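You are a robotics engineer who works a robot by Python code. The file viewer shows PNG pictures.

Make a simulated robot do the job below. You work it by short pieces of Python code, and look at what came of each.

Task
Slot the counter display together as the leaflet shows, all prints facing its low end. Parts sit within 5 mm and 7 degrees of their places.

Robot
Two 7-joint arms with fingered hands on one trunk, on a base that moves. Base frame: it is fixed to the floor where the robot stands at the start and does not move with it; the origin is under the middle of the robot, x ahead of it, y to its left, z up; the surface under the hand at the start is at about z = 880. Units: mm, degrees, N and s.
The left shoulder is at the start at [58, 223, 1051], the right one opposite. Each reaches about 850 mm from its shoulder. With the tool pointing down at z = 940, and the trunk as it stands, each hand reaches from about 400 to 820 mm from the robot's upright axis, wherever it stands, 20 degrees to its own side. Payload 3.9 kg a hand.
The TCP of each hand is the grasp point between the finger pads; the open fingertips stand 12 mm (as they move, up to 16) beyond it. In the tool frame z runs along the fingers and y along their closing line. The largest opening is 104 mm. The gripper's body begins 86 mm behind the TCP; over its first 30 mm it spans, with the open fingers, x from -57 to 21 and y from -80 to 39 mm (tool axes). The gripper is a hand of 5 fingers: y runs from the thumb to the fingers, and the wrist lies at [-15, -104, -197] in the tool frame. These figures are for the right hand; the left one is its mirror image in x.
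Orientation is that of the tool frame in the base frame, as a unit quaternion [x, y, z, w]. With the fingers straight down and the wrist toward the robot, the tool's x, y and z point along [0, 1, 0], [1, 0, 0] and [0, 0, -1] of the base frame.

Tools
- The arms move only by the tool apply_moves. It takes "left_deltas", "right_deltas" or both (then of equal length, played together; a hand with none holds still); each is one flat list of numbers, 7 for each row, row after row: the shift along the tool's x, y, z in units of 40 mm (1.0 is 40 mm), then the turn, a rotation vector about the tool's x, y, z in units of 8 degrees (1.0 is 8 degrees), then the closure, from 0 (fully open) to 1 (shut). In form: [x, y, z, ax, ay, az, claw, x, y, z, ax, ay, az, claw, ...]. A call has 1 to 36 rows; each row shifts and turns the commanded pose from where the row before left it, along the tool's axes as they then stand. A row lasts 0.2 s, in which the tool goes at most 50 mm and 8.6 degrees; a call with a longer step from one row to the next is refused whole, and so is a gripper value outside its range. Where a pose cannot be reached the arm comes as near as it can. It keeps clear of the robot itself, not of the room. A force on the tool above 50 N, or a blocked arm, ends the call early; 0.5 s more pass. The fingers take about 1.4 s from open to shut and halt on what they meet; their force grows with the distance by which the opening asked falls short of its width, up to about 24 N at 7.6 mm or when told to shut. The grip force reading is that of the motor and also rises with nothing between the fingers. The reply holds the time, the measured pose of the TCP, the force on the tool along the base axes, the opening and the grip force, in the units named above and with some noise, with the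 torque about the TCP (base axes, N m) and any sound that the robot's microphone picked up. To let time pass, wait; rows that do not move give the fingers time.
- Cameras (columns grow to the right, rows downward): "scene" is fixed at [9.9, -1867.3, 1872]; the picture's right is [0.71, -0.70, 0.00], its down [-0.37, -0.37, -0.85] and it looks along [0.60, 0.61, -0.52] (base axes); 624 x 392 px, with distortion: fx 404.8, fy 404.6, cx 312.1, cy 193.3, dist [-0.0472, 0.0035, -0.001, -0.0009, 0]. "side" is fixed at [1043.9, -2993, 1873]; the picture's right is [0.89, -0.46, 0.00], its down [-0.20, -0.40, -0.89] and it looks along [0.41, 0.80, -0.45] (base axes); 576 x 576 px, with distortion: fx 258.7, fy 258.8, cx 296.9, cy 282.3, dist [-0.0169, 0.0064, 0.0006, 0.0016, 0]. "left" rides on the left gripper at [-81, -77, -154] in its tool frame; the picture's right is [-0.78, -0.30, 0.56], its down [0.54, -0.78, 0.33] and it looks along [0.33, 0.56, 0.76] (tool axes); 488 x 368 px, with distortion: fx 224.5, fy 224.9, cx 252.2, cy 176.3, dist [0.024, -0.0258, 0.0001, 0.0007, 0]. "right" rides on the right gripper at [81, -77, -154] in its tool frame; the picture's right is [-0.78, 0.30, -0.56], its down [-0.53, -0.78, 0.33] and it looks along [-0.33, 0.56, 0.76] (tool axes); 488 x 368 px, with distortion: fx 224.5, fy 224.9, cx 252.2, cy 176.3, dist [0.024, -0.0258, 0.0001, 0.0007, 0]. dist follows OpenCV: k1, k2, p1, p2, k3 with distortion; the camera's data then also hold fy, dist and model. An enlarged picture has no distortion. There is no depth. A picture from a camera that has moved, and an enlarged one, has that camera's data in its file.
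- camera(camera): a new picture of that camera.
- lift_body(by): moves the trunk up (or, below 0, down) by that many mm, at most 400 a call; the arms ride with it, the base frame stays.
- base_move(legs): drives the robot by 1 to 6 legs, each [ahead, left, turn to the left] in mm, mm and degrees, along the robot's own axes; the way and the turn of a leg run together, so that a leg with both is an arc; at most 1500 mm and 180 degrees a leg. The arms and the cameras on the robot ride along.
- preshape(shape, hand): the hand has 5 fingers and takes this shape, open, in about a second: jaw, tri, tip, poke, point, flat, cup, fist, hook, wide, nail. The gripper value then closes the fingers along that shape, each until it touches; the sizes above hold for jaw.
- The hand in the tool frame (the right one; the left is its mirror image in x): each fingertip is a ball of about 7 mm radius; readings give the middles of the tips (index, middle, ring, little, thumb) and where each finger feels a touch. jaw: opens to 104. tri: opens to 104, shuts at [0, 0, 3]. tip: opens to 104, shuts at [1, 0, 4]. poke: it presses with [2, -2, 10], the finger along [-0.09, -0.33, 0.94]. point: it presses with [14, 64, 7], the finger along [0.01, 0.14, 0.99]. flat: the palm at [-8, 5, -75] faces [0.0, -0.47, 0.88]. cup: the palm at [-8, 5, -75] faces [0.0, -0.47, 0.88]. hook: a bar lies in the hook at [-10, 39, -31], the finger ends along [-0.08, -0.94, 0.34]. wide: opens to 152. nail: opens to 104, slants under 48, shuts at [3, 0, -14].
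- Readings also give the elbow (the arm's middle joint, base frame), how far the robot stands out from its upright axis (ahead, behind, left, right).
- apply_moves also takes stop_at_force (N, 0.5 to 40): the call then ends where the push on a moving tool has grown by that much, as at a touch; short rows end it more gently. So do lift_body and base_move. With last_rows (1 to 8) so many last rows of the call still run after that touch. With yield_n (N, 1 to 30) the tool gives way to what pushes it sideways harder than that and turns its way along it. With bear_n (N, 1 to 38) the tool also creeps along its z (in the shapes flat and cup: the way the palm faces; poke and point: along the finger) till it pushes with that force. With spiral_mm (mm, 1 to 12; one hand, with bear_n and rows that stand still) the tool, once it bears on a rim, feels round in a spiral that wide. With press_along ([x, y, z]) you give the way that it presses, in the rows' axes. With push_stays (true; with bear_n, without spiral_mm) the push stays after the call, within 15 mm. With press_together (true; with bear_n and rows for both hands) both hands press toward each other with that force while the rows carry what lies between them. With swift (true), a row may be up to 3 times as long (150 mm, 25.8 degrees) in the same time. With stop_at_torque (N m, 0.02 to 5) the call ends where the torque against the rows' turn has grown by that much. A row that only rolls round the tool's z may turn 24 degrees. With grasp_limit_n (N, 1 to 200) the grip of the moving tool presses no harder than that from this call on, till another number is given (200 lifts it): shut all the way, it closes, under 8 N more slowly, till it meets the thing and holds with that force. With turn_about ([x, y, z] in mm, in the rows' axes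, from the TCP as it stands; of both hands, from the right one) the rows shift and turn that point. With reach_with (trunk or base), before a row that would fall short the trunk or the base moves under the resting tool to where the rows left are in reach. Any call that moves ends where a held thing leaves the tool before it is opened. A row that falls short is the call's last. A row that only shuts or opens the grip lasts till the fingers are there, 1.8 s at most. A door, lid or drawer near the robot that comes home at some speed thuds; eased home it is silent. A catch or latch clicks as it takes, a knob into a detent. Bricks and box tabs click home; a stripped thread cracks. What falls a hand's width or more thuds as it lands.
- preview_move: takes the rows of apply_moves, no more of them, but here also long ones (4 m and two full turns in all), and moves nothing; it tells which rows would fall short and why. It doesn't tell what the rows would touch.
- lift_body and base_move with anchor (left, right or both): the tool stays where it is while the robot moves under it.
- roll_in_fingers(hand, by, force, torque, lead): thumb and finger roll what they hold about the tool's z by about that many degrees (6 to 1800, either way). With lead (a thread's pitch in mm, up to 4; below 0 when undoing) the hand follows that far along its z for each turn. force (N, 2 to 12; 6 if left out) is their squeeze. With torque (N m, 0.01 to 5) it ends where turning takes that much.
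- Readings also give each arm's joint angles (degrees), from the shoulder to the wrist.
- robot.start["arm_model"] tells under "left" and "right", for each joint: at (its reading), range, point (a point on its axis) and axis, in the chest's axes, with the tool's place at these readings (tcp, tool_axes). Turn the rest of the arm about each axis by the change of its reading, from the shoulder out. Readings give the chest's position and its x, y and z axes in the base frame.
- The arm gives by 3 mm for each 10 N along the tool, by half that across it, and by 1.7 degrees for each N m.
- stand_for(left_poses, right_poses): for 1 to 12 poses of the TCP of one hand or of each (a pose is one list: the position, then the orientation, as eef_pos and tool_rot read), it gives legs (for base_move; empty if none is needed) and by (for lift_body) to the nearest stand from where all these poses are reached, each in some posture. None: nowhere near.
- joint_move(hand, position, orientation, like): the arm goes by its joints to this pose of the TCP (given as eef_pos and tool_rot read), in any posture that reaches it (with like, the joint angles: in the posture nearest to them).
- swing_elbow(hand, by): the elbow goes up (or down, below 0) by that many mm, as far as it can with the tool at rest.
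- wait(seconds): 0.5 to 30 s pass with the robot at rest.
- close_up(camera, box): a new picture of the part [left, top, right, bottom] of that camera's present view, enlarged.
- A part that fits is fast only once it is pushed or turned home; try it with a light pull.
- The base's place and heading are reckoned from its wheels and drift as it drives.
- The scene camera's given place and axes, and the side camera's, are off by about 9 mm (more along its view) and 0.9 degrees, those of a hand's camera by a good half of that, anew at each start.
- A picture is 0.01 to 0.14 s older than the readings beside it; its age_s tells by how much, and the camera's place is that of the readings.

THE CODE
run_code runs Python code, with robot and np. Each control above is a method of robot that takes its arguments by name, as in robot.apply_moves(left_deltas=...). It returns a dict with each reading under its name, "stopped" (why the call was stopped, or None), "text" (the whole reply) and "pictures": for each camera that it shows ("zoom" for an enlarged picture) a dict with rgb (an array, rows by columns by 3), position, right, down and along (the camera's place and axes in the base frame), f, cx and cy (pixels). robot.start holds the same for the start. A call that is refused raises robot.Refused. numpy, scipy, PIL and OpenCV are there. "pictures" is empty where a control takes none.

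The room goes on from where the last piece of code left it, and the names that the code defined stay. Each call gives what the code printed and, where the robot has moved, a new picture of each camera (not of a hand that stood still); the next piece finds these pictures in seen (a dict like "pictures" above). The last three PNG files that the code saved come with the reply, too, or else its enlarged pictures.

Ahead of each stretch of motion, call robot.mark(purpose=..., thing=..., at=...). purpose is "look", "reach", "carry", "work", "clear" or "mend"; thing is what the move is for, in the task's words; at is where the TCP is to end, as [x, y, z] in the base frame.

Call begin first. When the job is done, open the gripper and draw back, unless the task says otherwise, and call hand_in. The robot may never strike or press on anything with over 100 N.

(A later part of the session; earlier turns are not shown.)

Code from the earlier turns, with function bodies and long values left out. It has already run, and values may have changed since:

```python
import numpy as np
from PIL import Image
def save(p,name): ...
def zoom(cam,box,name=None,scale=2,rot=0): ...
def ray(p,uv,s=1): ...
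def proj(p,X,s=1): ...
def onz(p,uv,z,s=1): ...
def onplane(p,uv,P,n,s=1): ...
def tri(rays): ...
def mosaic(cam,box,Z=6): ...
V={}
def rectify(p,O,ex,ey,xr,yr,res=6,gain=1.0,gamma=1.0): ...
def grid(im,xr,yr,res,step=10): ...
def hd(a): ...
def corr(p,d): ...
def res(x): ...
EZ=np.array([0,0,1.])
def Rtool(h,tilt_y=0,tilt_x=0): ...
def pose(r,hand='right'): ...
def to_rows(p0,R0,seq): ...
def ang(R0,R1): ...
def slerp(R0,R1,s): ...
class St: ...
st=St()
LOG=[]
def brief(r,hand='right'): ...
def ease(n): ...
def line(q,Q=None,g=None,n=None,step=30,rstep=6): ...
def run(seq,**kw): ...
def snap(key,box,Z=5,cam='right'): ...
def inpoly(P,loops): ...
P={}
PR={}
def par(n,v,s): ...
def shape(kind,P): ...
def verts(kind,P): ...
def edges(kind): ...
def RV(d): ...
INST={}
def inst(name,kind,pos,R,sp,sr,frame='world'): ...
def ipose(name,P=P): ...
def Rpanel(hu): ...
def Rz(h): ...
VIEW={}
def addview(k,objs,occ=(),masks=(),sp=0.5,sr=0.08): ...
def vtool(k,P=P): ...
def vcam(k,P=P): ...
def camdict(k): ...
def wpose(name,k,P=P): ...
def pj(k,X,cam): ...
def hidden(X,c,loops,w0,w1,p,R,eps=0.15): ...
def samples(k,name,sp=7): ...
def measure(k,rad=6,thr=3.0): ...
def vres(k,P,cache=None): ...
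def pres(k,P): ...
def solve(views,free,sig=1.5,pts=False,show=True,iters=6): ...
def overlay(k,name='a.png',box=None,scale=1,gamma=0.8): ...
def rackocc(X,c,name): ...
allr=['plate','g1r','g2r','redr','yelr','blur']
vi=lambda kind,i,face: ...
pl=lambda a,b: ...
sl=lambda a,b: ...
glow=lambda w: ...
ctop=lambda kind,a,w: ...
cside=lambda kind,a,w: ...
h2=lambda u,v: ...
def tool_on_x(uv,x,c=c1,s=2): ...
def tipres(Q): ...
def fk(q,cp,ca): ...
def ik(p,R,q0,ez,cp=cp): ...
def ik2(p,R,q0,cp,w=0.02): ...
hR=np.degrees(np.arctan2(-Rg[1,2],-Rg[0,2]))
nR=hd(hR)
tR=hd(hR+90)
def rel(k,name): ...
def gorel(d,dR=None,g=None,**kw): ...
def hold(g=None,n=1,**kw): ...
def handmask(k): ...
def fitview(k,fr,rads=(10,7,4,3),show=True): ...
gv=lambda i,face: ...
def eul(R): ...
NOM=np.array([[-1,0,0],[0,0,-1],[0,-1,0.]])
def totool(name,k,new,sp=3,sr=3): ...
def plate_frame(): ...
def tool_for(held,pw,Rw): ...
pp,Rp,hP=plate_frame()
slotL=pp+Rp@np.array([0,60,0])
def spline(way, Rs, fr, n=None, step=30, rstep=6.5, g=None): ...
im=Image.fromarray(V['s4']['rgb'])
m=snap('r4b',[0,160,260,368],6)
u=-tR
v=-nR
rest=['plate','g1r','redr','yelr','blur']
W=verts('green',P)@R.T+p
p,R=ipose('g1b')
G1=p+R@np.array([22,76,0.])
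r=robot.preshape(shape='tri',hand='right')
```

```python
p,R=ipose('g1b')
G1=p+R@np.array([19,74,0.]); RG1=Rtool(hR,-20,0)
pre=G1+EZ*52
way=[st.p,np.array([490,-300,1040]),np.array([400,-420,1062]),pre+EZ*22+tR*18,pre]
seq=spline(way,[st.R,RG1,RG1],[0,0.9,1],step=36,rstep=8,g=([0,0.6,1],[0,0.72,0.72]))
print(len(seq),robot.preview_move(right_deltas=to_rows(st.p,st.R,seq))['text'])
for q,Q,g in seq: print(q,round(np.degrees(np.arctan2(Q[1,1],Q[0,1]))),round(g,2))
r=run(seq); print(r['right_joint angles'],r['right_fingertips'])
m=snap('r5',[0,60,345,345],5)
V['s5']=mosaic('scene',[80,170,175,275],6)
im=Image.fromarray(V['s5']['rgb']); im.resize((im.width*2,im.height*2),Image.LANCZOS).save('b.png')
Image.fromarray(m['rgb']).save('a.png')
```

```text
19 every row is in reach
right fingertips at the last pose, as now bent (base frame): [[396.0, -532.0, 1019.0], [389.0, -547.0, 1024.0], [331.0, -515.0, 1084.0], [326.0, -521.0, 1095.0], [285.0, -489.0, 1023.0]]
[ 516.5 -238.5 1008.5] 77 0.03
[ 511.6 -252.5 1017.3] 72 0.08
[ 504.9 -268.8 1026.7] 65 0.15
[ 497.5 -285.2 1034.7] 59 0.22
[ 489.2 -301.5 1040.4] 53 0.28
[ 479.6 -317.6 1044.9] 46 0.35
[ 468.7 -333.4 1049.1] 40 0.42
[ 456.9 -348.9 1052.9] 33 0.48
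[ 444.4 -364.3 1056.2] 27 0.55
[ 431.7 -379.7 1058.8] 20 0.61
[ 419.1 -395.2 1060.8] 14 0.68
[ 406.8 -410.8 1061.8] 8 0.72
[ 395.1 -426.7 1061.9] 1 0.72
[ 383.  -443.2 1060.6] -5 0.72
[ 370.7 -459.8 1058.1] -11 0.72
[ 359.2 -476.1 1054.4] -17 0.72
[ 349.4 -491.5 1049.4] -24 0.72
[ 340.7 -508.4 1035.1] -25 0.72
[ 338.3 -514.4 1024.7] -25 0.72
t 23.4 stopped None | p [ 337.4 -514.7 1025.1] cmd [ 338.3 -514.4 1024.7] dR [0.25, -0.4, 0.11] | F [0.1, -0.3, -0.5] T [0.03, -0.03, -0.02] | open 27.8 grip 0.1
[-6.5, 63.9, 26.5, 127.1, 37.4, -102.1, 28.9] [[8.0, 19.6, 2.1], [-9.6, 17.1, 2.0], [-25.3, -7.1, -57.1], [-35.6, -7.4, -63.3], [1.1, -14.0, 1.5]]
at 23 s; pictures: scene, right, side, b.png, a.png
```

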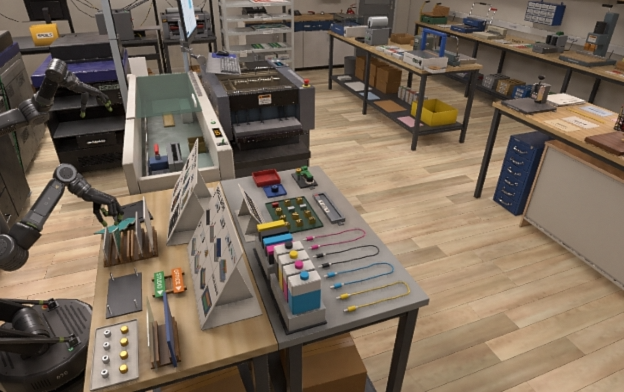

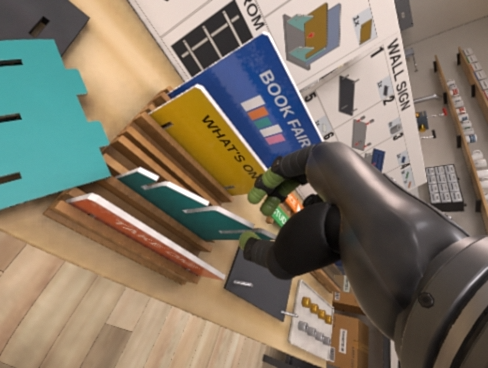

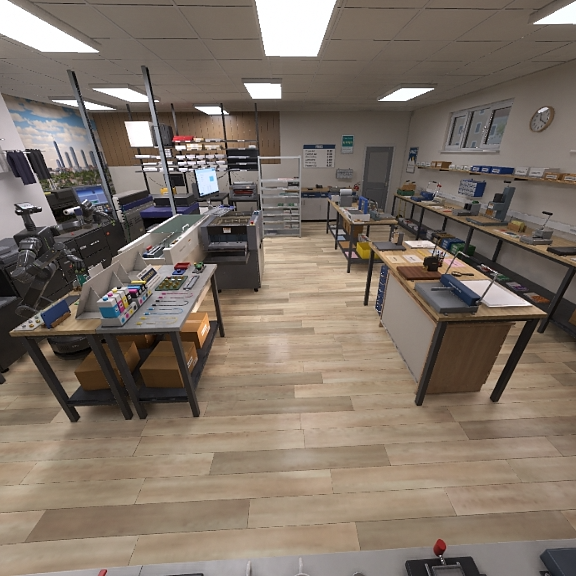

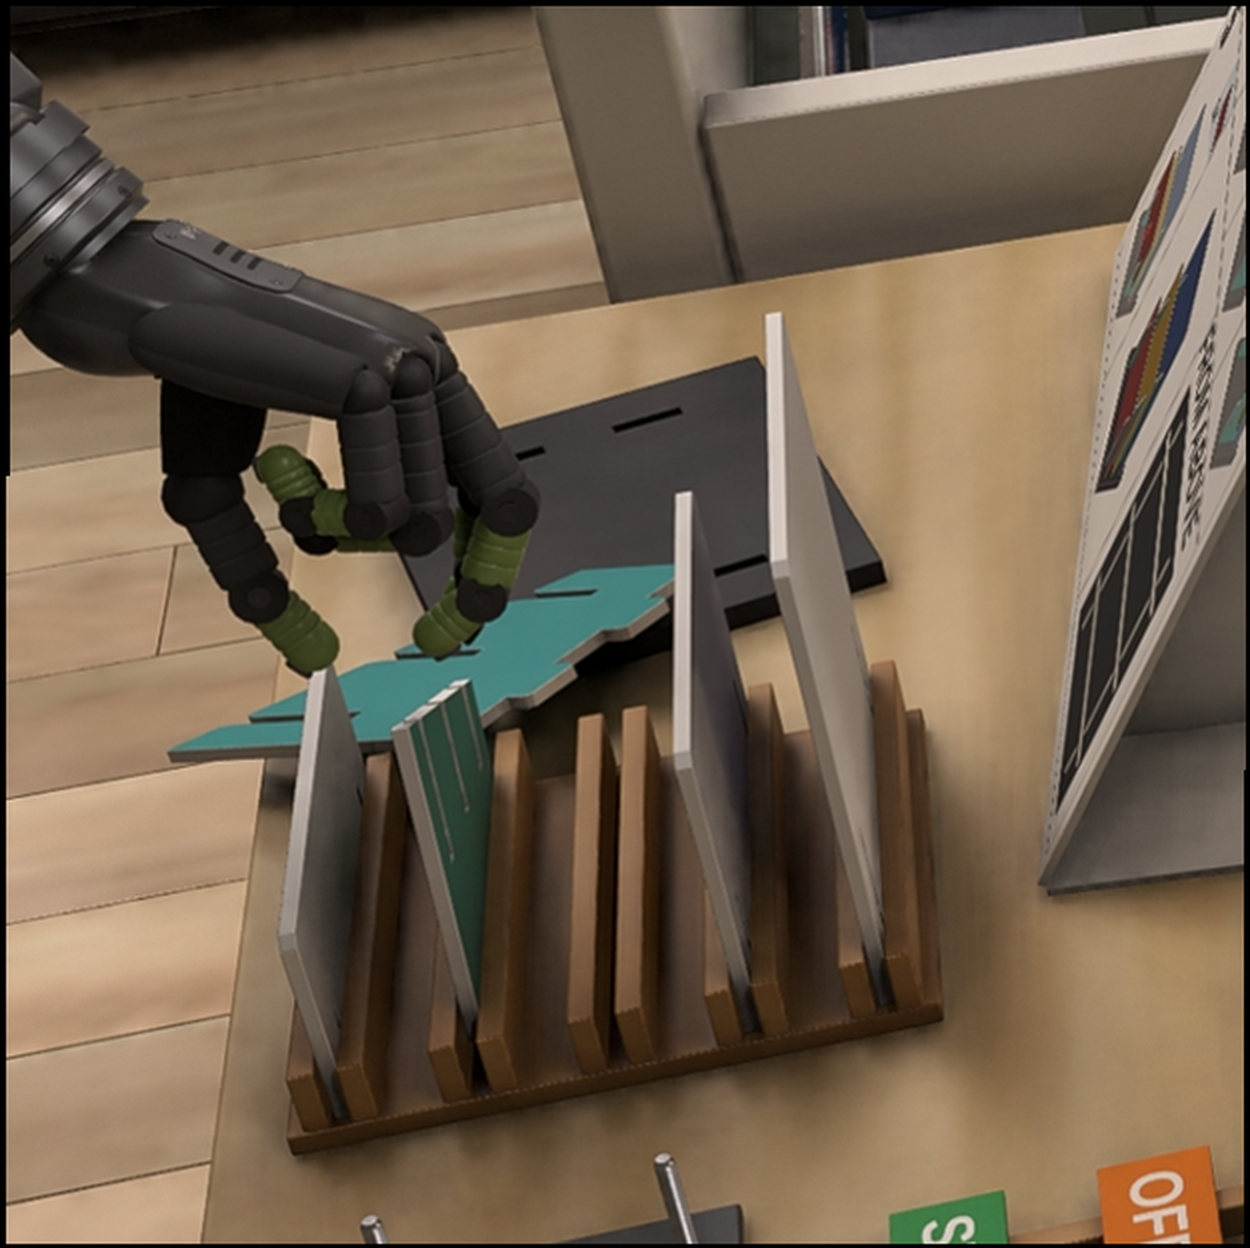

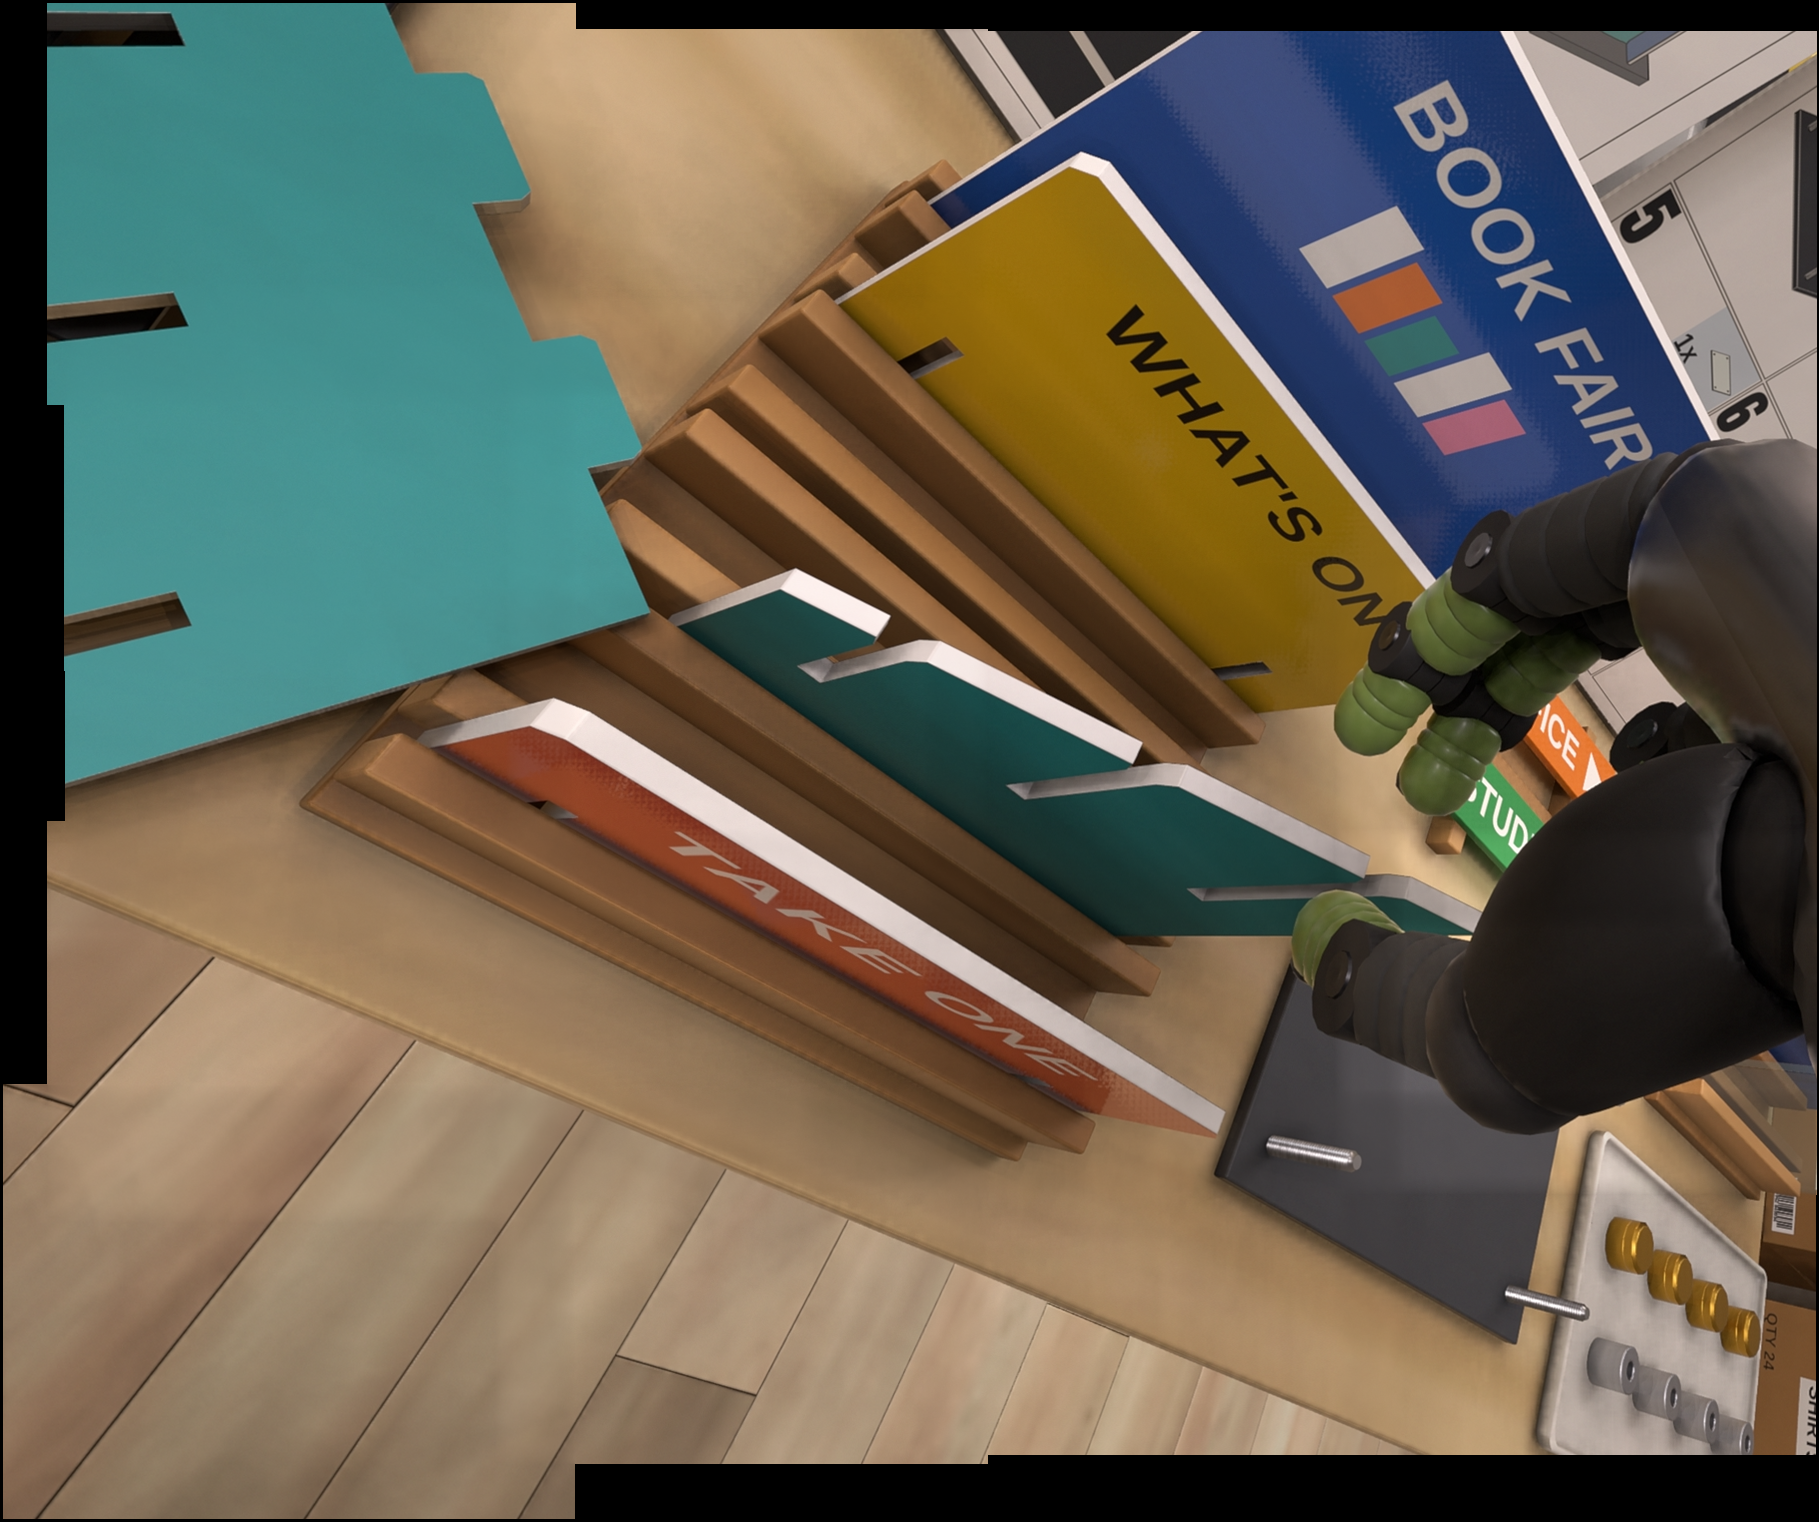

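```python
PR['g1b'][1][:]=[3,3,1,3,2,.3]
addview('r5',['g1b','redr','yelr','blur','g2f'],[lambda X,c,n:(X[:,2]<914)&(n not in('plate','g2f'))],[handmask('r5')],sp=1.5,sr=0.15)
VIEW['r5']['pts']=[('g2f',gv(13,0),(650,612)),('g2f',gv(23,0),(188,324)),('g1b',gv(33,1),(786,589)),('g1b',gv(23,1),(1025,798)),('yelr',cside('yellow',-1,2.5),(1071,166)),('redr',cside('red',1,2.5),(1216,1136))]
solve(['r5'],['v_r5'],pts=True)
fitview('r5',['v_r5','g1b','g2f','tab_d'],(8,5,4,3))
for k in('r0','r1','r2','r3','r4','r4b'): PR['v_'+k][1][:]=[1.3]*3+[.15]*3
vs=['r0','r1','l0','s0','s1','r2','r3','r4','r4b','s4','r5']
free=allr+['g1b','g2f','g2x','he','hel','sc','v_r0','v_r1','v_l0','v_r2','v_r3','v_r4','v_r4b','v_r5','plate_d','green_d','tab_d','cross_d','red_d','yellow_d','blue_d','t']
solve(vs,free,show=False)
for k in vs: measure(k,3)
solve(vs,free)
addview('s5',rest,[rackocc]); pt,Rt=vtool('r5'); c2=camdict('s5')
for n,uv,x in[('ring PIP low',(420,556),-27),('ring DIP low',(315,555),-27),('little low',(365,540),-42),('mid outer',(541,500),-9),('thumb tip',(313,645),1),('mid tip',(437,633),-9.6)]:
    X=onplane(c2,uv,pt+Rt[:,0]*x,Rt[:,0],2); p,R=ipose('g1b'); print(n,Rt.T@(X-pt),R.T@(X-p))
print(rel('r5','g1b')[0])
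```

```text
r5 n 12 med 2.13 p90 4.64
v_r5 [0.18, -0.55, -1.55, -0.33, -0.04, -0.22] +- [0.24, 0.26, 0.31, 0.12, 0.13, 0.08]
r5 n 866 med 0.27 p90 0.71
v_r5 [-0.15, -1.59, -0.22, 0.03, -0.15, 0.14] +- [0.06, 0.09, 0.11, 0.06, 0.06, 0.03]
g1b [344.8, -498.66, 898.92, -2.09, -0.02, 0.02] +- [0.14, 0.26, 0.31, 0.15, 0.07, 0.16]
g2f [423.17, -396.55, 913.14, 10.21, 10.71, 33.78] +- [0.13, 0.09, 0.28, 0.23, 0.18, 0.06]
tab_d [24.91, 23.98, 9.43, 1.44, 2.13] +- [0.05, 0.11, 0.07, 0.36, 0.76]
r0 n 485 med 0.19 p90 0.58
r1 n 792 med 0.19 p90 0.53
l0 n 30 med 0.08 p90 0.19
s0 n 228 med 0.2 p90 0.75
s1 n 200 med 0.26 p90 0.74
r2 n 841 med 0.16 p90 0.5
r3 n 785 med 0.17 p90 0.5
r4 n 307 med 0.12 p90 0.46
r4b n 459 med 0.17 p90 0.68
s4 n 246 med 0.28 p90 0.7
r5 n 867 med 0.2 p90 0.58
plate [482.52, -288.55, 891.62, 0.0, 0.0, 0.22] +- [0.66, 0.64, 0.66, 0.02, 0.02, 0.12]
g1r [347.17, -495.91, 898.98, 0.01, 0.09, 0.01] +- [0.58, 0.6, 0.65, 0.08, 0.13, 0.07]
g2r [383.27, -512.65, 898.94, -0.02, 0.11, -0.02] +- [0.59, 0.61, 0.68, 0.13, 0.14, 0.08]
redr [310.91, -479.18, 889.97, -0.19, 0.09, -0.09] +- [0.59, 0.61, 2.19, 0.11, 0.12, 0.08]
yelr [419.58, -529.61, 888.82, 0.06, 0.05, 0.01] +- [0.63, 0.65, 2.16, 0.16, 0.13, 0.06]
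blur [455.8, -546.47, 888.55, 0.15, 0.01, -0.01] +- [0.68, 0.68, 2.93, 0.13, 0.13, 0.06]
g1b [346.07, -498.26, 898.75, -1.96, -0.37, -0.04] +- [0.59, 0.64, 0.64, 0.16, 0.14, 0.16]
g2f [425.24, -397.13, 912.46, 10.52, 10.41, 34.1] +- [0.56, 0.56, 0.63, 0.16, 0.15, 0.13]
g2x [383.38, -512.56, 898.92, 3.06, -0.37, 0.22] +- [0.61, 0.63, 0.75, 0.2, 0.17, 0.2]
he [7.47, -4.77, -7.06, 0.07, 0.08, -0.38] +- [0.49, 0.47, 0.59, 0.08, 0.07, 0.13]
hel [0.02, 0.76, -0.26, 0.09, -0.0, -0.04] +- [2.12, 2.12, 2.86, 0.28, 0.27, 0.23]
sc [-9.45, 6.79, 0.37, -0.08, -0.76, -0.56] +- [3.35, 3.5, 2.85, 0.07, 0.09, 0.13]
v_r0 [1.08, 0.61, -0.51, 0.04, -0.01, 0.06] +- [0.57, 0.59, 0.59, 0.08, 0.08, 0.06]
v_r1 [0.06, -0.07, -0.2, -0.0, 0.01, -0.03] +- [0.55, 0.55, 0.47, 0.07, 0.07, 0.06]
v_l0 [0.0, 0.02, -0.01, 0.0, -0.0, -0.0] +- [0.5, 0.5, 0.5, 0.08, 0.08, 0.08]
v_r2 [0.38, -1.25, 1.32, -0.07, -0.02, 0.0] +- [0.55, 0.56, 0.46, 0.07, 0.07, 0.06]
v_r3 [0.07, -1.22, 0.91, -0.04, 0.09, 0.09] +- [0.56, 0.56, 0.47, 0.07, 0.07, 0.06]
v_r4 [-0.67, 1.01, -0.81, -0.03, 0.04, -0.02] +- [0.75, 0.75, 0.5, 0.1, 0.1, 0.06]
v_r4b [-0.58, 1.1, -0.84, -0.07, 0.09, -0.02] +- [0.74, 0.75, 0.5, 0.09, 0.09, 0.06]
v_r5 [0.39, -0.96, -0.35, -0.07, -0.13, -0.0] +- [0.56, 0.58, 0.48, 0.07, 0.09, 0.06]
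plate_d [142.86, 168.61, 10.0, 24.56, 5.93, 24.85, 59.82] +- [0.33, 0.39, 1.0, 0.1, 0.04, 0.07, 0.14]
green_d [129.39, 49.9, 119.56, 44.79, 5.56, 27.93, 41.97, 55.82, 1.46, 4.11] +- [0.3, 0.16, 0.29, 0.1, 0.03, 0.21, 0.13, 0.16, 0.05, 0.28]
tab_d [24.87, 23.95, 9.4, 1.47, 2.1] +- [0.08, 0.12, 0.07, 0.37, 0.76]
cross_d [159.44, 59.79, 5.51, 4.05, 1.7, 4.0] +- [0.42, 0.17, 0.13, 0.09, 1.0, 2.0]
red_d [69.15, 27.71] +- [2.11, 2.12]
yellow_d [108.11, 41.64] +- [2.08, 2.08]
blue_d [170.23, 55.0] +- [2.87, 3.0]
t [4.91] +- [0.02]
ring PIP low [-27.   20.5 -25.9] [ 35.2 160.7 -12.3]
ring DIP low [-27.   -7.3 -31.9] [ 33.4 165.2  15.7]
little low [-42.    9.3 -36.7] [ 45.8 175.4  -0.5]
mid outer [ -9.   54.1 -32.7] [ 15.7 162.5 -45.7]
thumb tip [  1.  -18.4   1.2] [ 18.3 124.1  25.2]
mid tip [-9.6 17.5  2.3] [ 28.3 128.2 -10.7]
[ 18.7 126.4   6.9]
at 23 s; pictures: none, as the robot has not moved
```

```python
p,R=ipose('g1r'); hR=np.degrees(np.arctan2(-R[1,2],-R[0,2])); nR=hd(hR); tR=hd(hR+90); print(hR)
p,R=ipose('g1b'); tgt=p-tR*19+EZ*74+nR*0.5
pt,Rt=vtool('r5'); d=tgt-pt; dR=eul(Rtool(hR,-20,0)@Rt.T); print(d,dR)
Q=RV(dR)@st.R
r=run([(st.p+d*np.array([a,a,s]),Q,gg) for a,s,gg in((0.7,0.12,0.74),(1,0.35,0.77),(1,0.6,0.8),(1,0.85,0.8),(1,1,0.8))],stop_at_force=4)
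print(r['right_fingertips'],r.get('right_touch'))
if r['stopped'] is None:
    r=hold(1.0,grasp_limit_n=12); print(r['text'])
m=snap('r6',[60,100,345,345],5)
V['s6']=mosaic('scene',[80,170,175,275],6)
im=Image.fromarray(V['s6']['rgb']); im.resize((im.width*2,im.height*2),Image.LANCZOS).save('b.png')
Image.fromarray(m['rgb']).save('a.png')
```

```text
-24.914585052223355
[  2.3  -1.4 -52.6] [-0.2  0.4 -0.4]
t 26.0 stopped None | p [ 341.1 -515.6  972.6] cmd [ 340.6 -515.8  972.1] dR [0.03, -0.43, 0.28] | F [-0.2, 0.1, -0.3] T [0.01, -0.01, 0.0] | open 18.3 grip 0.0
[[9.1, 16.9, 4.1], [-8.4, 17.3, 4.0], [-25.1, -6.9, -55.3], [-36.3, -8.1, -61.0], [0.2, -17.8, 3.5]] None
t 27.1 stopped None | p [ 341.2 -515.8  972.7] cmd [ 340.6 -515.8  972.1] dR [0.03, -0.43, 0.28] | F [0.5, 0.5, 0.5] T [-0.01, -0.02, 0.01] | open 0.1 grip 12.2
clock: 27.1
left_eef_pos: [537.5, -3.2, 1266.2]
left_tool_rot: [0.707, 0.708, -0.001, 0.002]
left_wrist_force: [-0.4, 0.1, 0.6]
left_mean force: [0.17, -0.09, -0.02]
left_torque: [0.0, -0.01, 0.02]
left_opening: 103.3
left_grasp_force: 0.1
left_shape: jaw
left_fingertips: [[-5.3, 57.9, 2.8], [11.1, 58.6, 4.3], [28.2, 59.9, -0.3], [42.6, 57.5, -18.9], [-0.2, -59.1, 2.0]]
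left_joint angles: [97.2, 1.8, -46.8, 73.0, 44.2, -113.4, 49.0]
left_elbow: [340.8, 221.0, 1262.3]
right_eef_pos: [341.2, -515.8, 972.7]
right_tool_rot: [0.829, 0.531, -0.147, 0.095]
right_wrist_force: [0.5, 0.5, 0.5]
right_mean force: [0.41, -0.16, 0.19]
right_torque: [-0.01, -0.02, 0.01]
right_opening: 0.1
right_grasp_force: 12.2
right_shape: tri
right_fingertips: [[8.4, 5.7, 4.7], [-9.0, 7.4, 3.9], [-24.6, -6.1, -57.6], [-35.8, -8.3, -62.7], [-0.4, -8.7, 3.5]]
right_touch: [[8.8, 2.2, 5.3], [-8.5, 1.8, 3.3], -, -, [-0.3, -2.8, 3.1]]
right_joint angles: [-10.5, 59.9, 21.9, 125.6, 30.1, -96.0, 30.1]
right_elbow: [2.0, -509.0, 1051.3]
right joints allow a turn about the tool's z of: [30.0, -220.0]
trunk travel left (down, up): [-325.0, 66.0]
robot x, y, heading: [-1.8, 0.8, -0.1]
stands out: [614.0, 352.0, 291.0, 589.0]
chest position: [-25.4, -2.2, 1209.8]
chest axes: [[0.9998, 0.0001, -0.0181], [0.0, 1.0, 0.0022], [0.0181, -0.0022, 0.9998]]
at 27 s; pictures: scene, right, side, b.png, a.png
```

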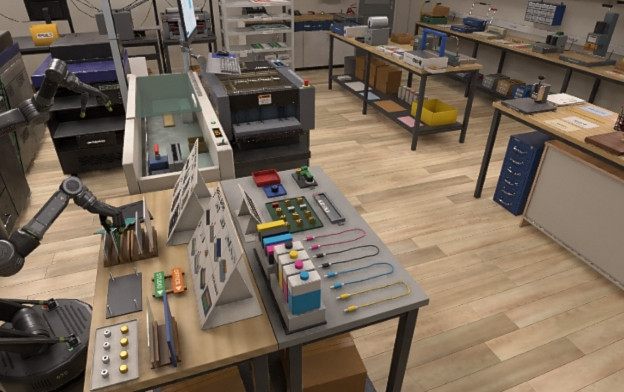

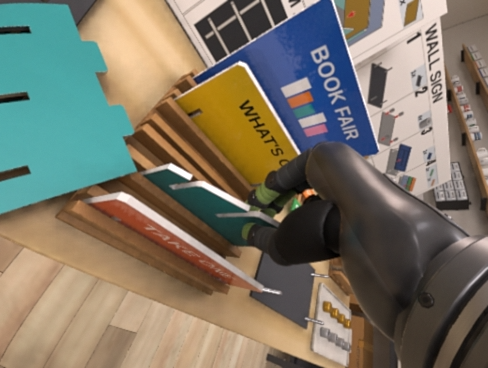

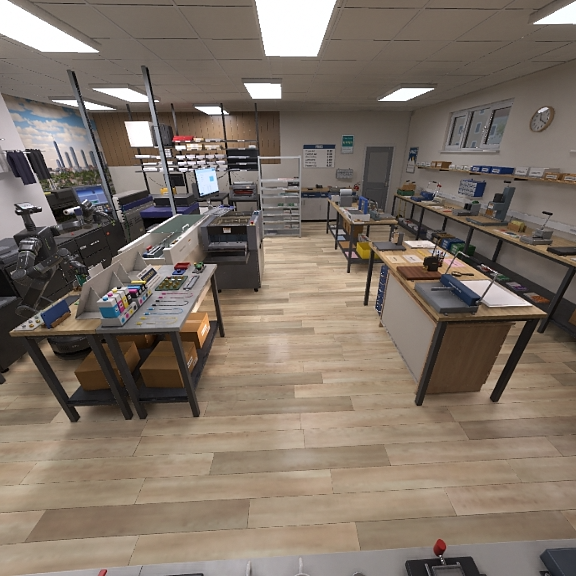

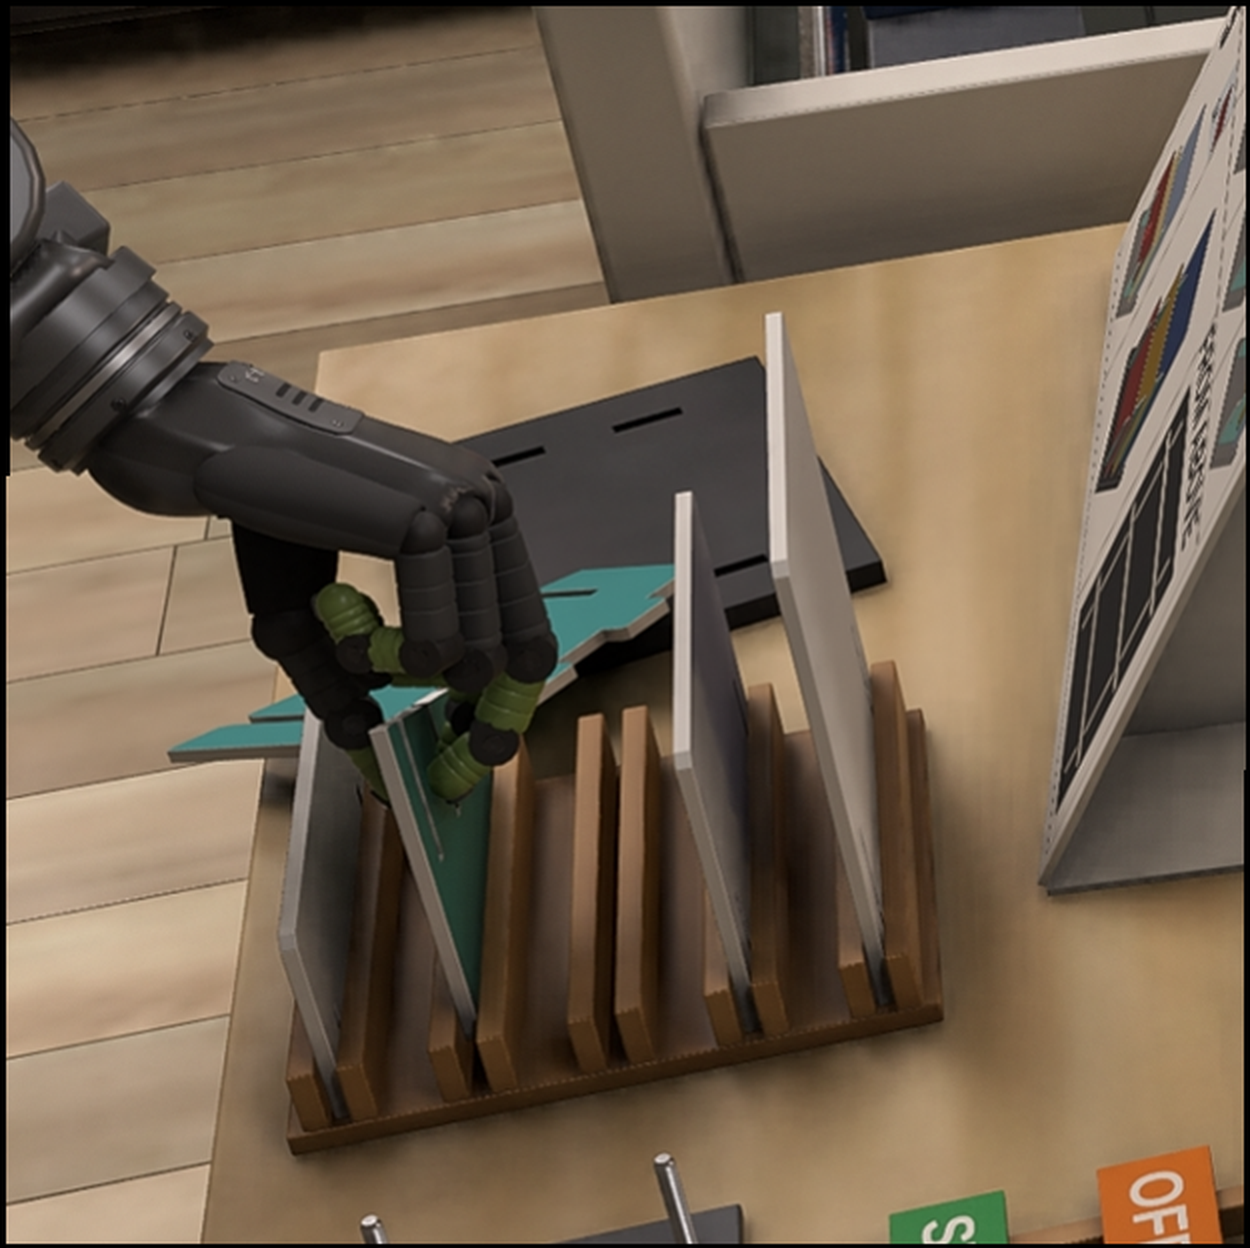

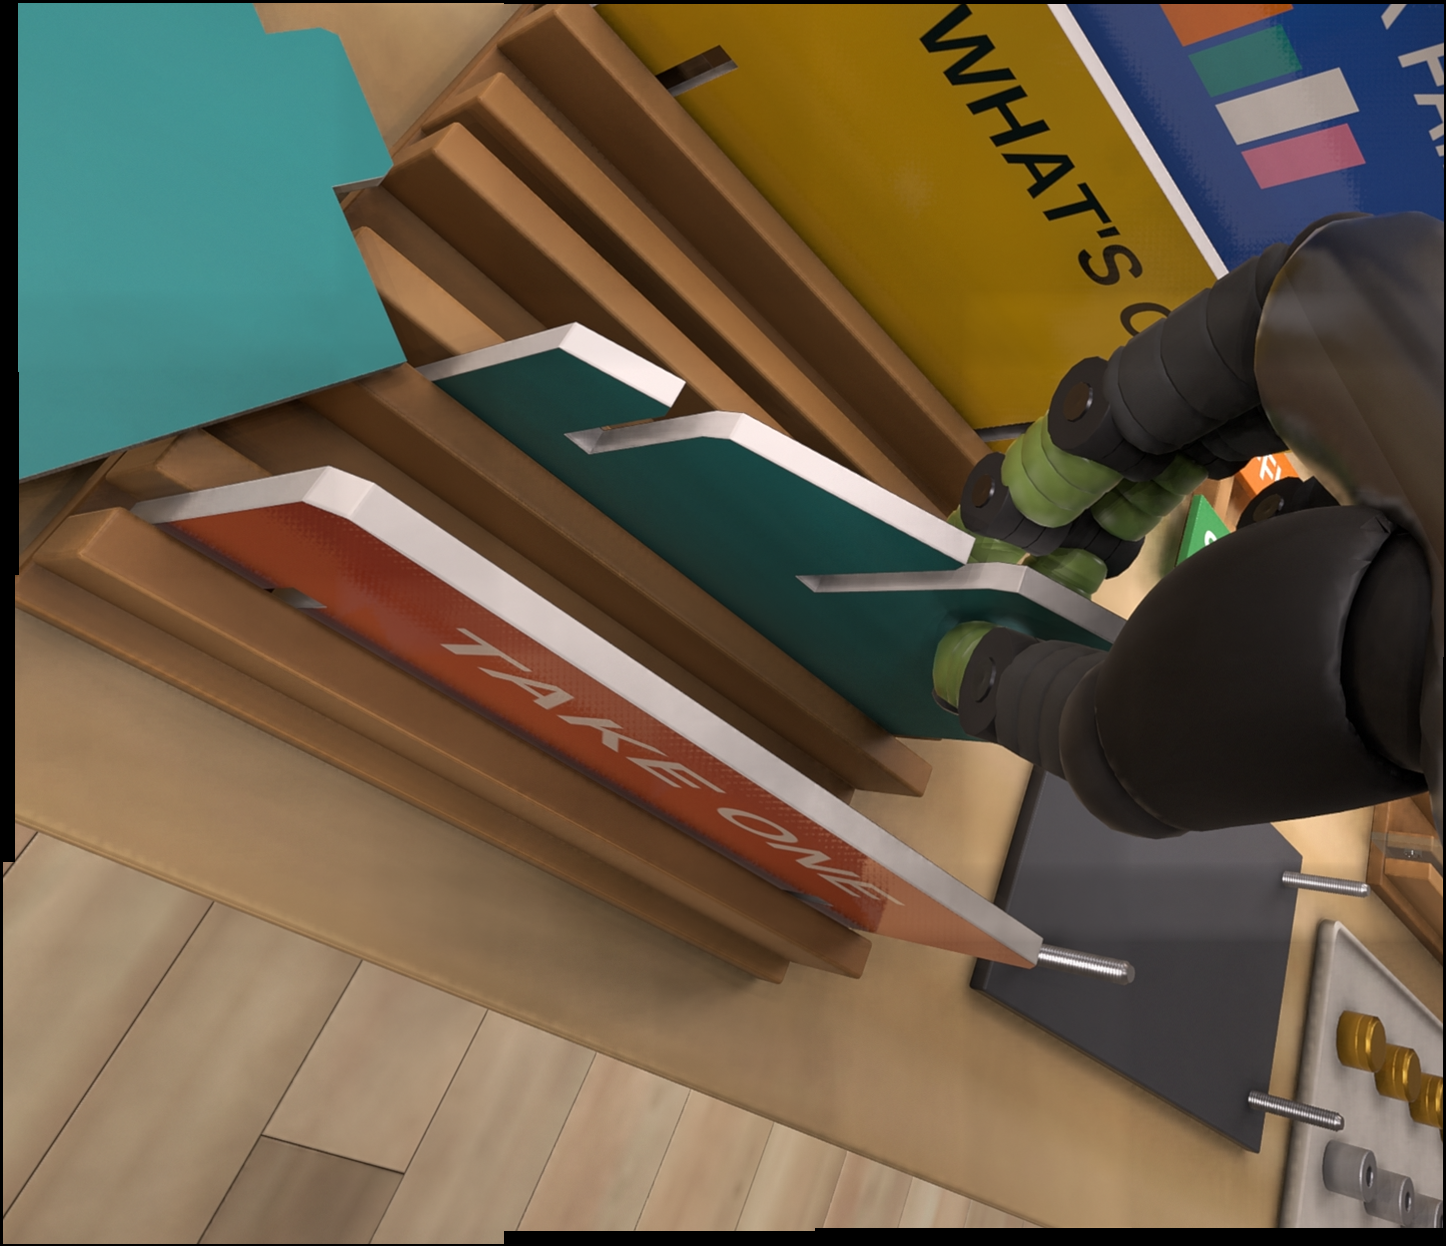

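```python
p,R=ipose('g1b'); inst('g1x','green',p,Rpanel(hR-90),4,4)
ro=[lambda X,c,n:(X[:,2]<914)&(n not in('plate','g2f'))]
addview('r6',['g1x','redr','yelr','blur','g2f'],ro,[handmask('r6')],sp=1.5,sr=0.15)
VIEW['r6']['pts']=[('g2f',gv(13,0),(406,361)),('g1x',gv(33,1),(560,346)),('g1x',gv(23,1),(815,591)),('g1x',gv(29,1),(592,454)),('g1x',gv(26,1),(967,562)),('redr',cside('red',1,2.5),(1034,967)),('redr',cside('red',-1,2.5),(303,500))]
solve(['r6'],['v_r6','g1x'],pts=True,show=False)
fitview('r6',['v_r6','g1x'],(6,4,3))
totool('g1x','r6','h6')
def showheld(n):
    p,R=ipose(n); print(n,'TCP in panel',(-R.T@p).round(2).tolist(),'turn in tool',eul(R@NOM.T).tolist())
showheld('h6')
robot.mark(purpose='carry',thing='green side panel for the left slots',at=(slotL+hd(hP)*19+EZ*74).tolist())
r=gorel([0,0,15],n=3); print(r['right_fingertips'],r.get('right_touch'))
def heldview(k,prev,new,objs,box=[60,100,345,345],occ=(),Z=5,rads=(10,7,4,3),fr=()):
    snap(k,box,Z); p,R=ipose(prev); inst(new,INST[prev][0],p,R,4,4,'tool')
    addview(k,[new]+list(objs),occ,[handmask(k)],sp=1.5,sr=0.15)
    fitview(k,['v_'+k,new]+list(fr),rads); showheld(new)
heldview('r7','h6','h7',['redr','yelr','blur','g2f'],occ=ro)
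overlay('r7','a.png')
```

```text
r6 n 498 med 0.2 p90 0.59
v_r6 [-0.23, -0.02, 0.33, -0.11, -0.06, -0.02] +- [0.03, 0.06, 0.09, 0.07, 0.04, 0.02]
g1x [345.42, -498.31, 898.98, 0.41, -0.13, 0.49] +- [0.14, 0.3, 0.34, 0.15, 0.13, 0.2]
h6 TCP in panel [17.69, 73.97, -2.65] turn in tool [-0.4, 19.73, 0.14]
t 28.1 stopped None | p [ 343.1 -515.1  987.1] cmd [ 340.6 -515.8  987.1] dR [0.02, -0.46, 0.13] | F [-0.3, -1.4, 0.1] T [0.01, -0.02, -0.01] | open 0.1 grip 11.8
[[10.7, 5.1, 4.7], [-7.4, 6.3, 3.9], [-24.7, -6.4, -64.3], [-36.7, -7.0, -70.5], [-0.4, -8.7, 3.5]] [[10.2, 1.1, 5.4], [-6.9, 1.0, 3.8], None, None, [0.2, -4.1, 3.4]]
r7 n 519 med 0.18 p90 0.57
v_r7 [0.04, -0.01, 0.74, -0.12, -0.16, -0.04] +- [0.03, 0.07, 0.09, 0.07, 0.05, 0.02]
h7 [40.63, -2.73, 64.1, -0.41, 0.57, 1.18] +- [0.15, 0.15, 0.32, 0.08, 0.09, 0.14]
h7 TCP in panel [18.14, 73.69, -2.58] turn in tool [-0.08, 18.55, -0.49]
at 28 s; pictures: scene, right, side, a.png
```

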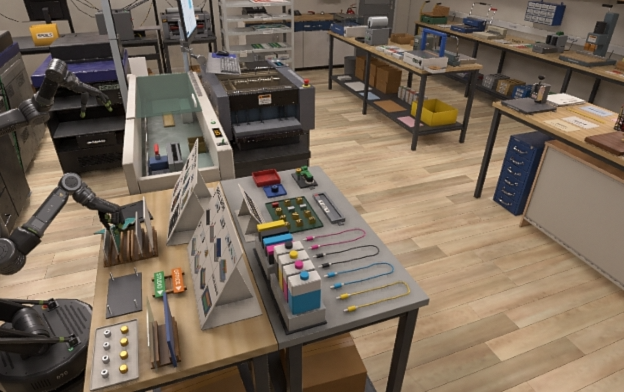

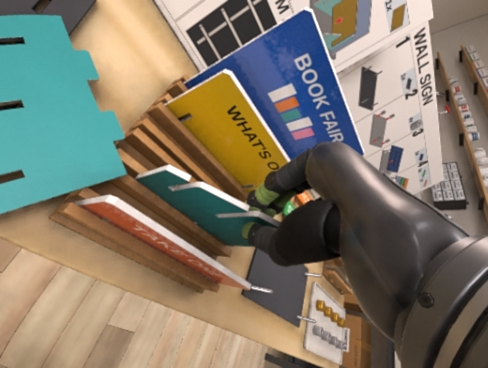

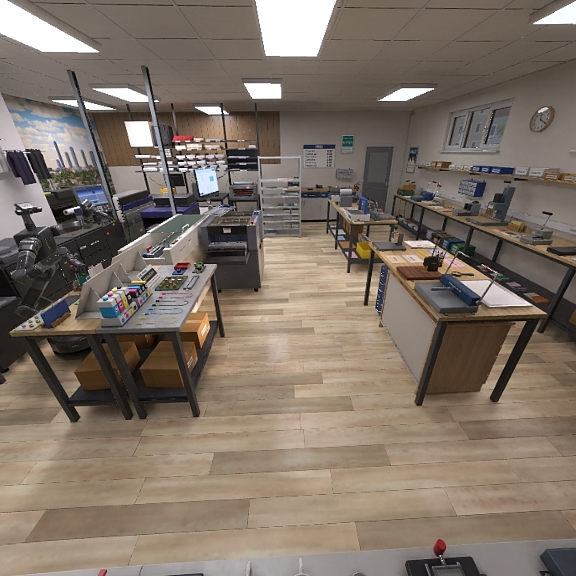

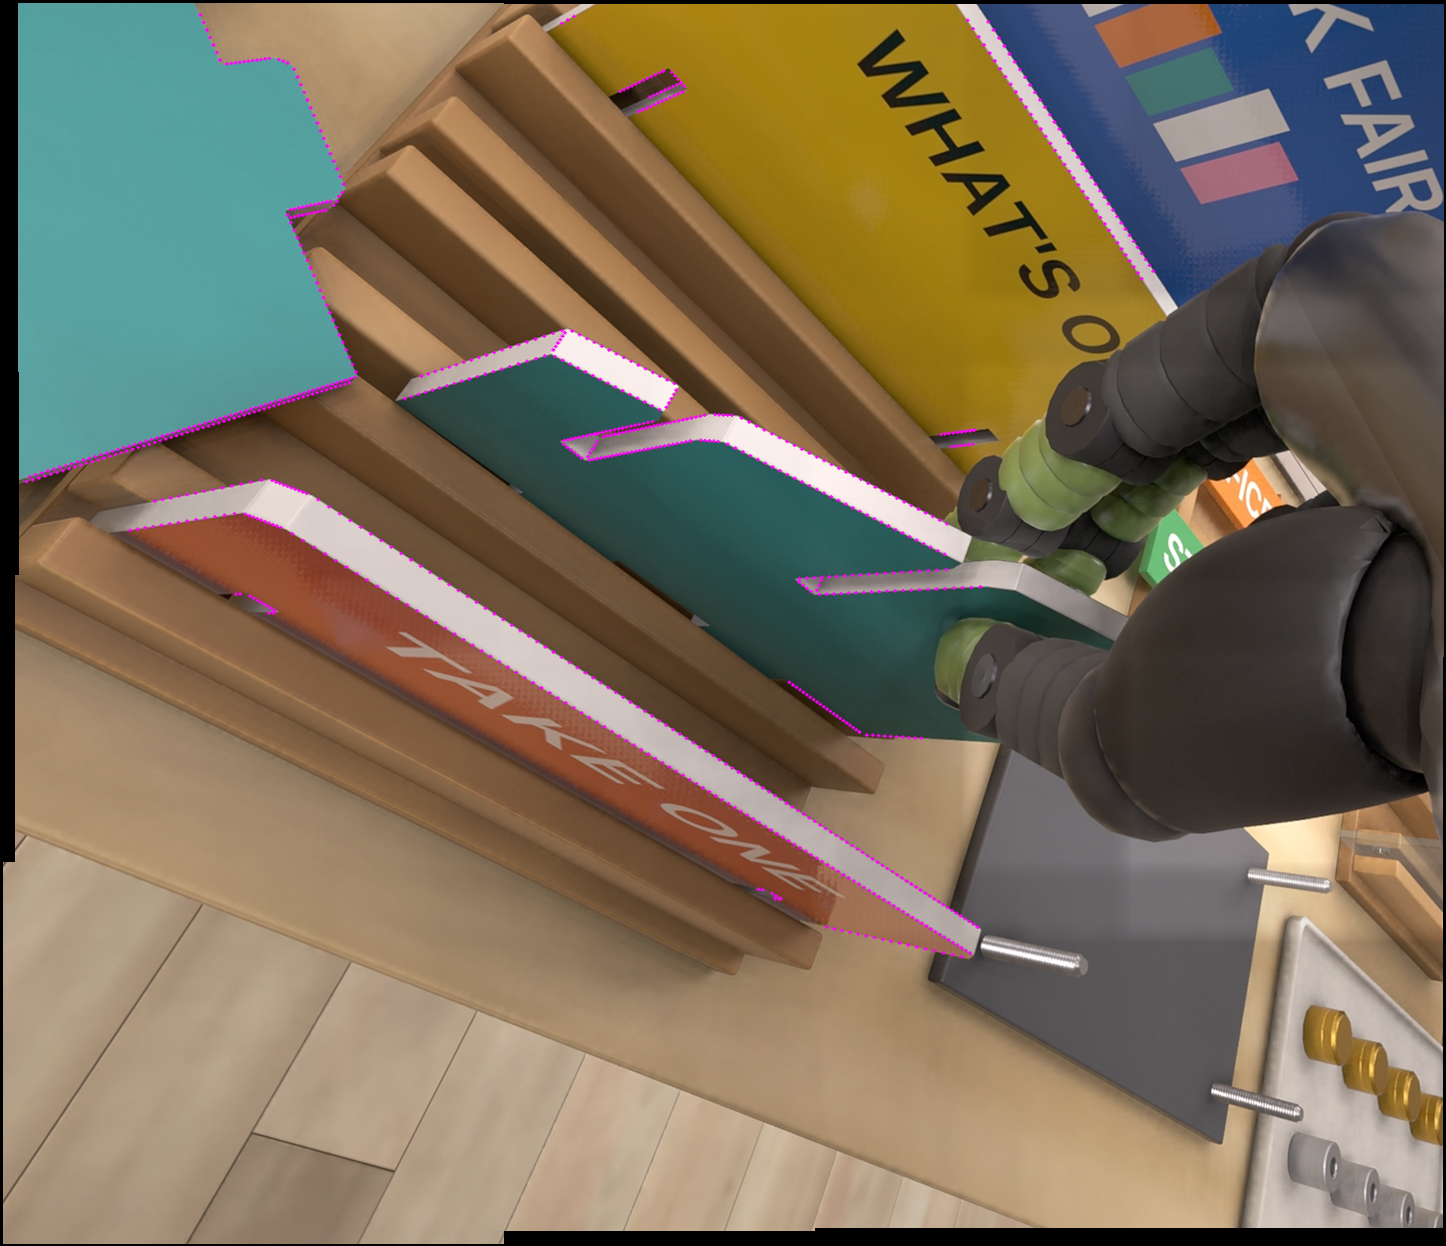

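```python
r=robot.wait(seconds=2); st.last=r; LOG.append(r); brief(r); print(r['right_fingertips'],r.get('right_touch'),r.get('right_mean force'))
heldview('r8','h7','h8',['redr','yelr','blur','g2f'],occ=ro)
```

```text
t 30.1 stopped None | p [ 343.  -515.   986.6] cmd [ 340.6 -515.8  987.1] dR [0.02, -0.46, 0.13] | F [0.4, 0.7, -0.7] T [0.01, -0.06, -0.01] | open 0.1 grip 12.1
[[10.7, 5.1, 4.7], [-7.4, 6.3, 3.9], [-25.0, -3.8, -66.2], [-37.3, -5.4, -71.2], [-0.4, -8.7, 3.5]] [[9.9, 1.4, 5.5], [-8.1, 1.1, 4.1], None, None, [0.3, -3.7, 3.3]] [0.38, -0.17, -0.25]
r8 n 521 med 0.18 p90 0.56
v_r8 [0.03, 0.03, 0.63, -0.11, -0.16, -0.03] +- [0.03, 0.07, 0.09, 0.07, 0.05, 0.02]
h8 [40.87, -2.6, 63.93, 0.1, -0.05, -0.21] +- [0.15, 0.15, 0.32, 0.08, 0.09, 0.13]
h8 TCP in panel [18.15, 73.67, -2.59] turn in tool [-0.17, 18.76, -0.42]
at 30 s; pictures: scene, side, 258_zoom.png, 259_zoom.png, 260_zoom.png
```

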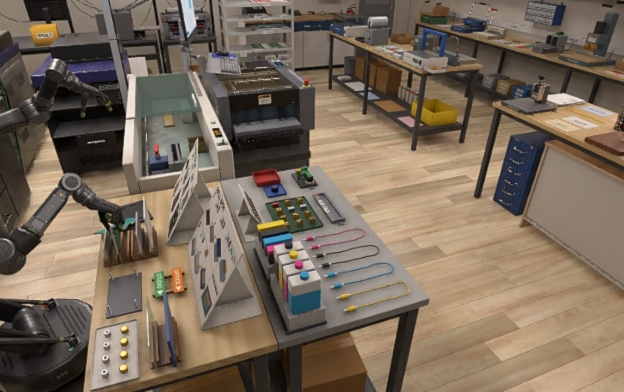

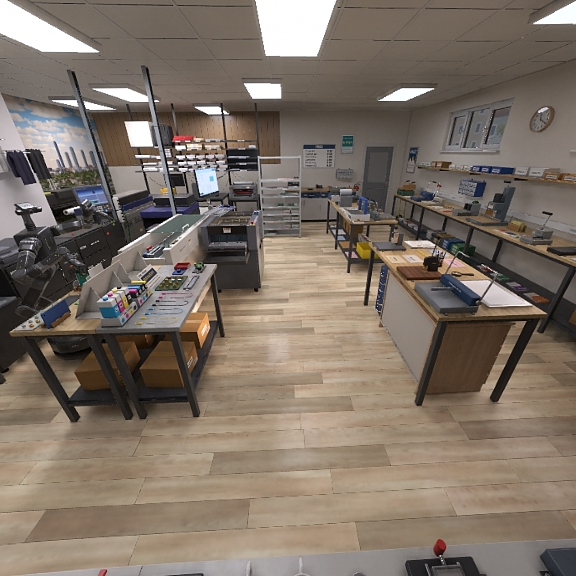

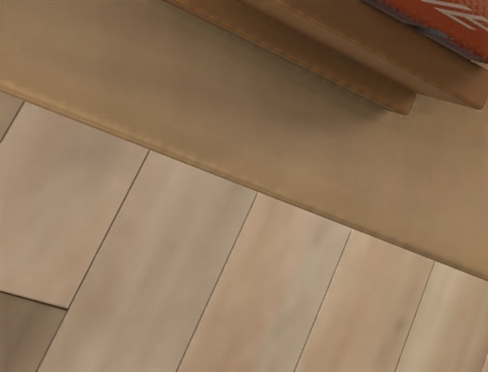

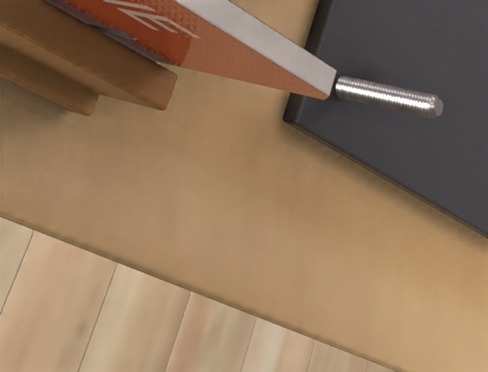

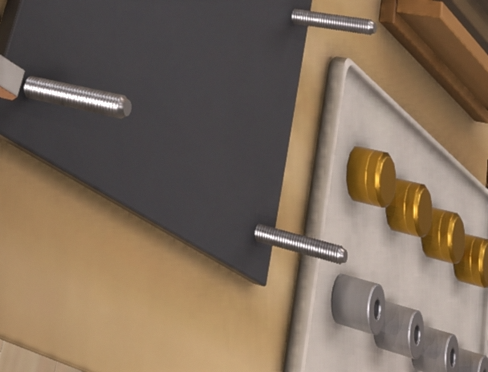

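```python
r=run(line(st.p+EZ*58+tR*4,n=4)); print(r['right_fingertips'],r.get('right_touch'))
heldview('r9','h8','h9',['redr','yelr','blur','g2f'],occ=ro)
overlay('r9','a.png')
```

```text
t 31.5 stopped None | p [ 343.6 -512.3 1047.2] cmd [ 342.2 -512.2 1045.1] dR [0.03, -0.43, 0.28] | F [0.5, -0.5, -0.1] T [-0.01, 0.01, 0.01] | open 0.1 grip 12.1
[[10.1, 4.5, 4.1], [-8.3, 6.2, 4.5], [-25.0, -3.8, -66.2], [-37.3, -5.4, -71.2], [-0.4, -8.7, 3.5]] [[9.1, 1.3, 3.9], [-9.8, 1.8, 3.8], None, None, [-0.6, -4.6, 2.4]]
r9 n 441 med 0.3 p90 0.9
v_r9 [-0.11, -0.2, 0.42, -0.07, -0.15, -0.08] +- [0.08, 0.11, 0.08, 0.06, 0.05, 0.02]
h9 [40.28, -4.03, 63.94, -0.5, -1.58, 0.91] +- [0.2, 0.22, 0.55, 0.15, 0.15, 0.22]
h9 TCP in panel [18.65, 73.23, -3.88] turn in tool [0.58, 17.86, 1.06]
at 32 s; pictures: scene, right, side, a.png
```

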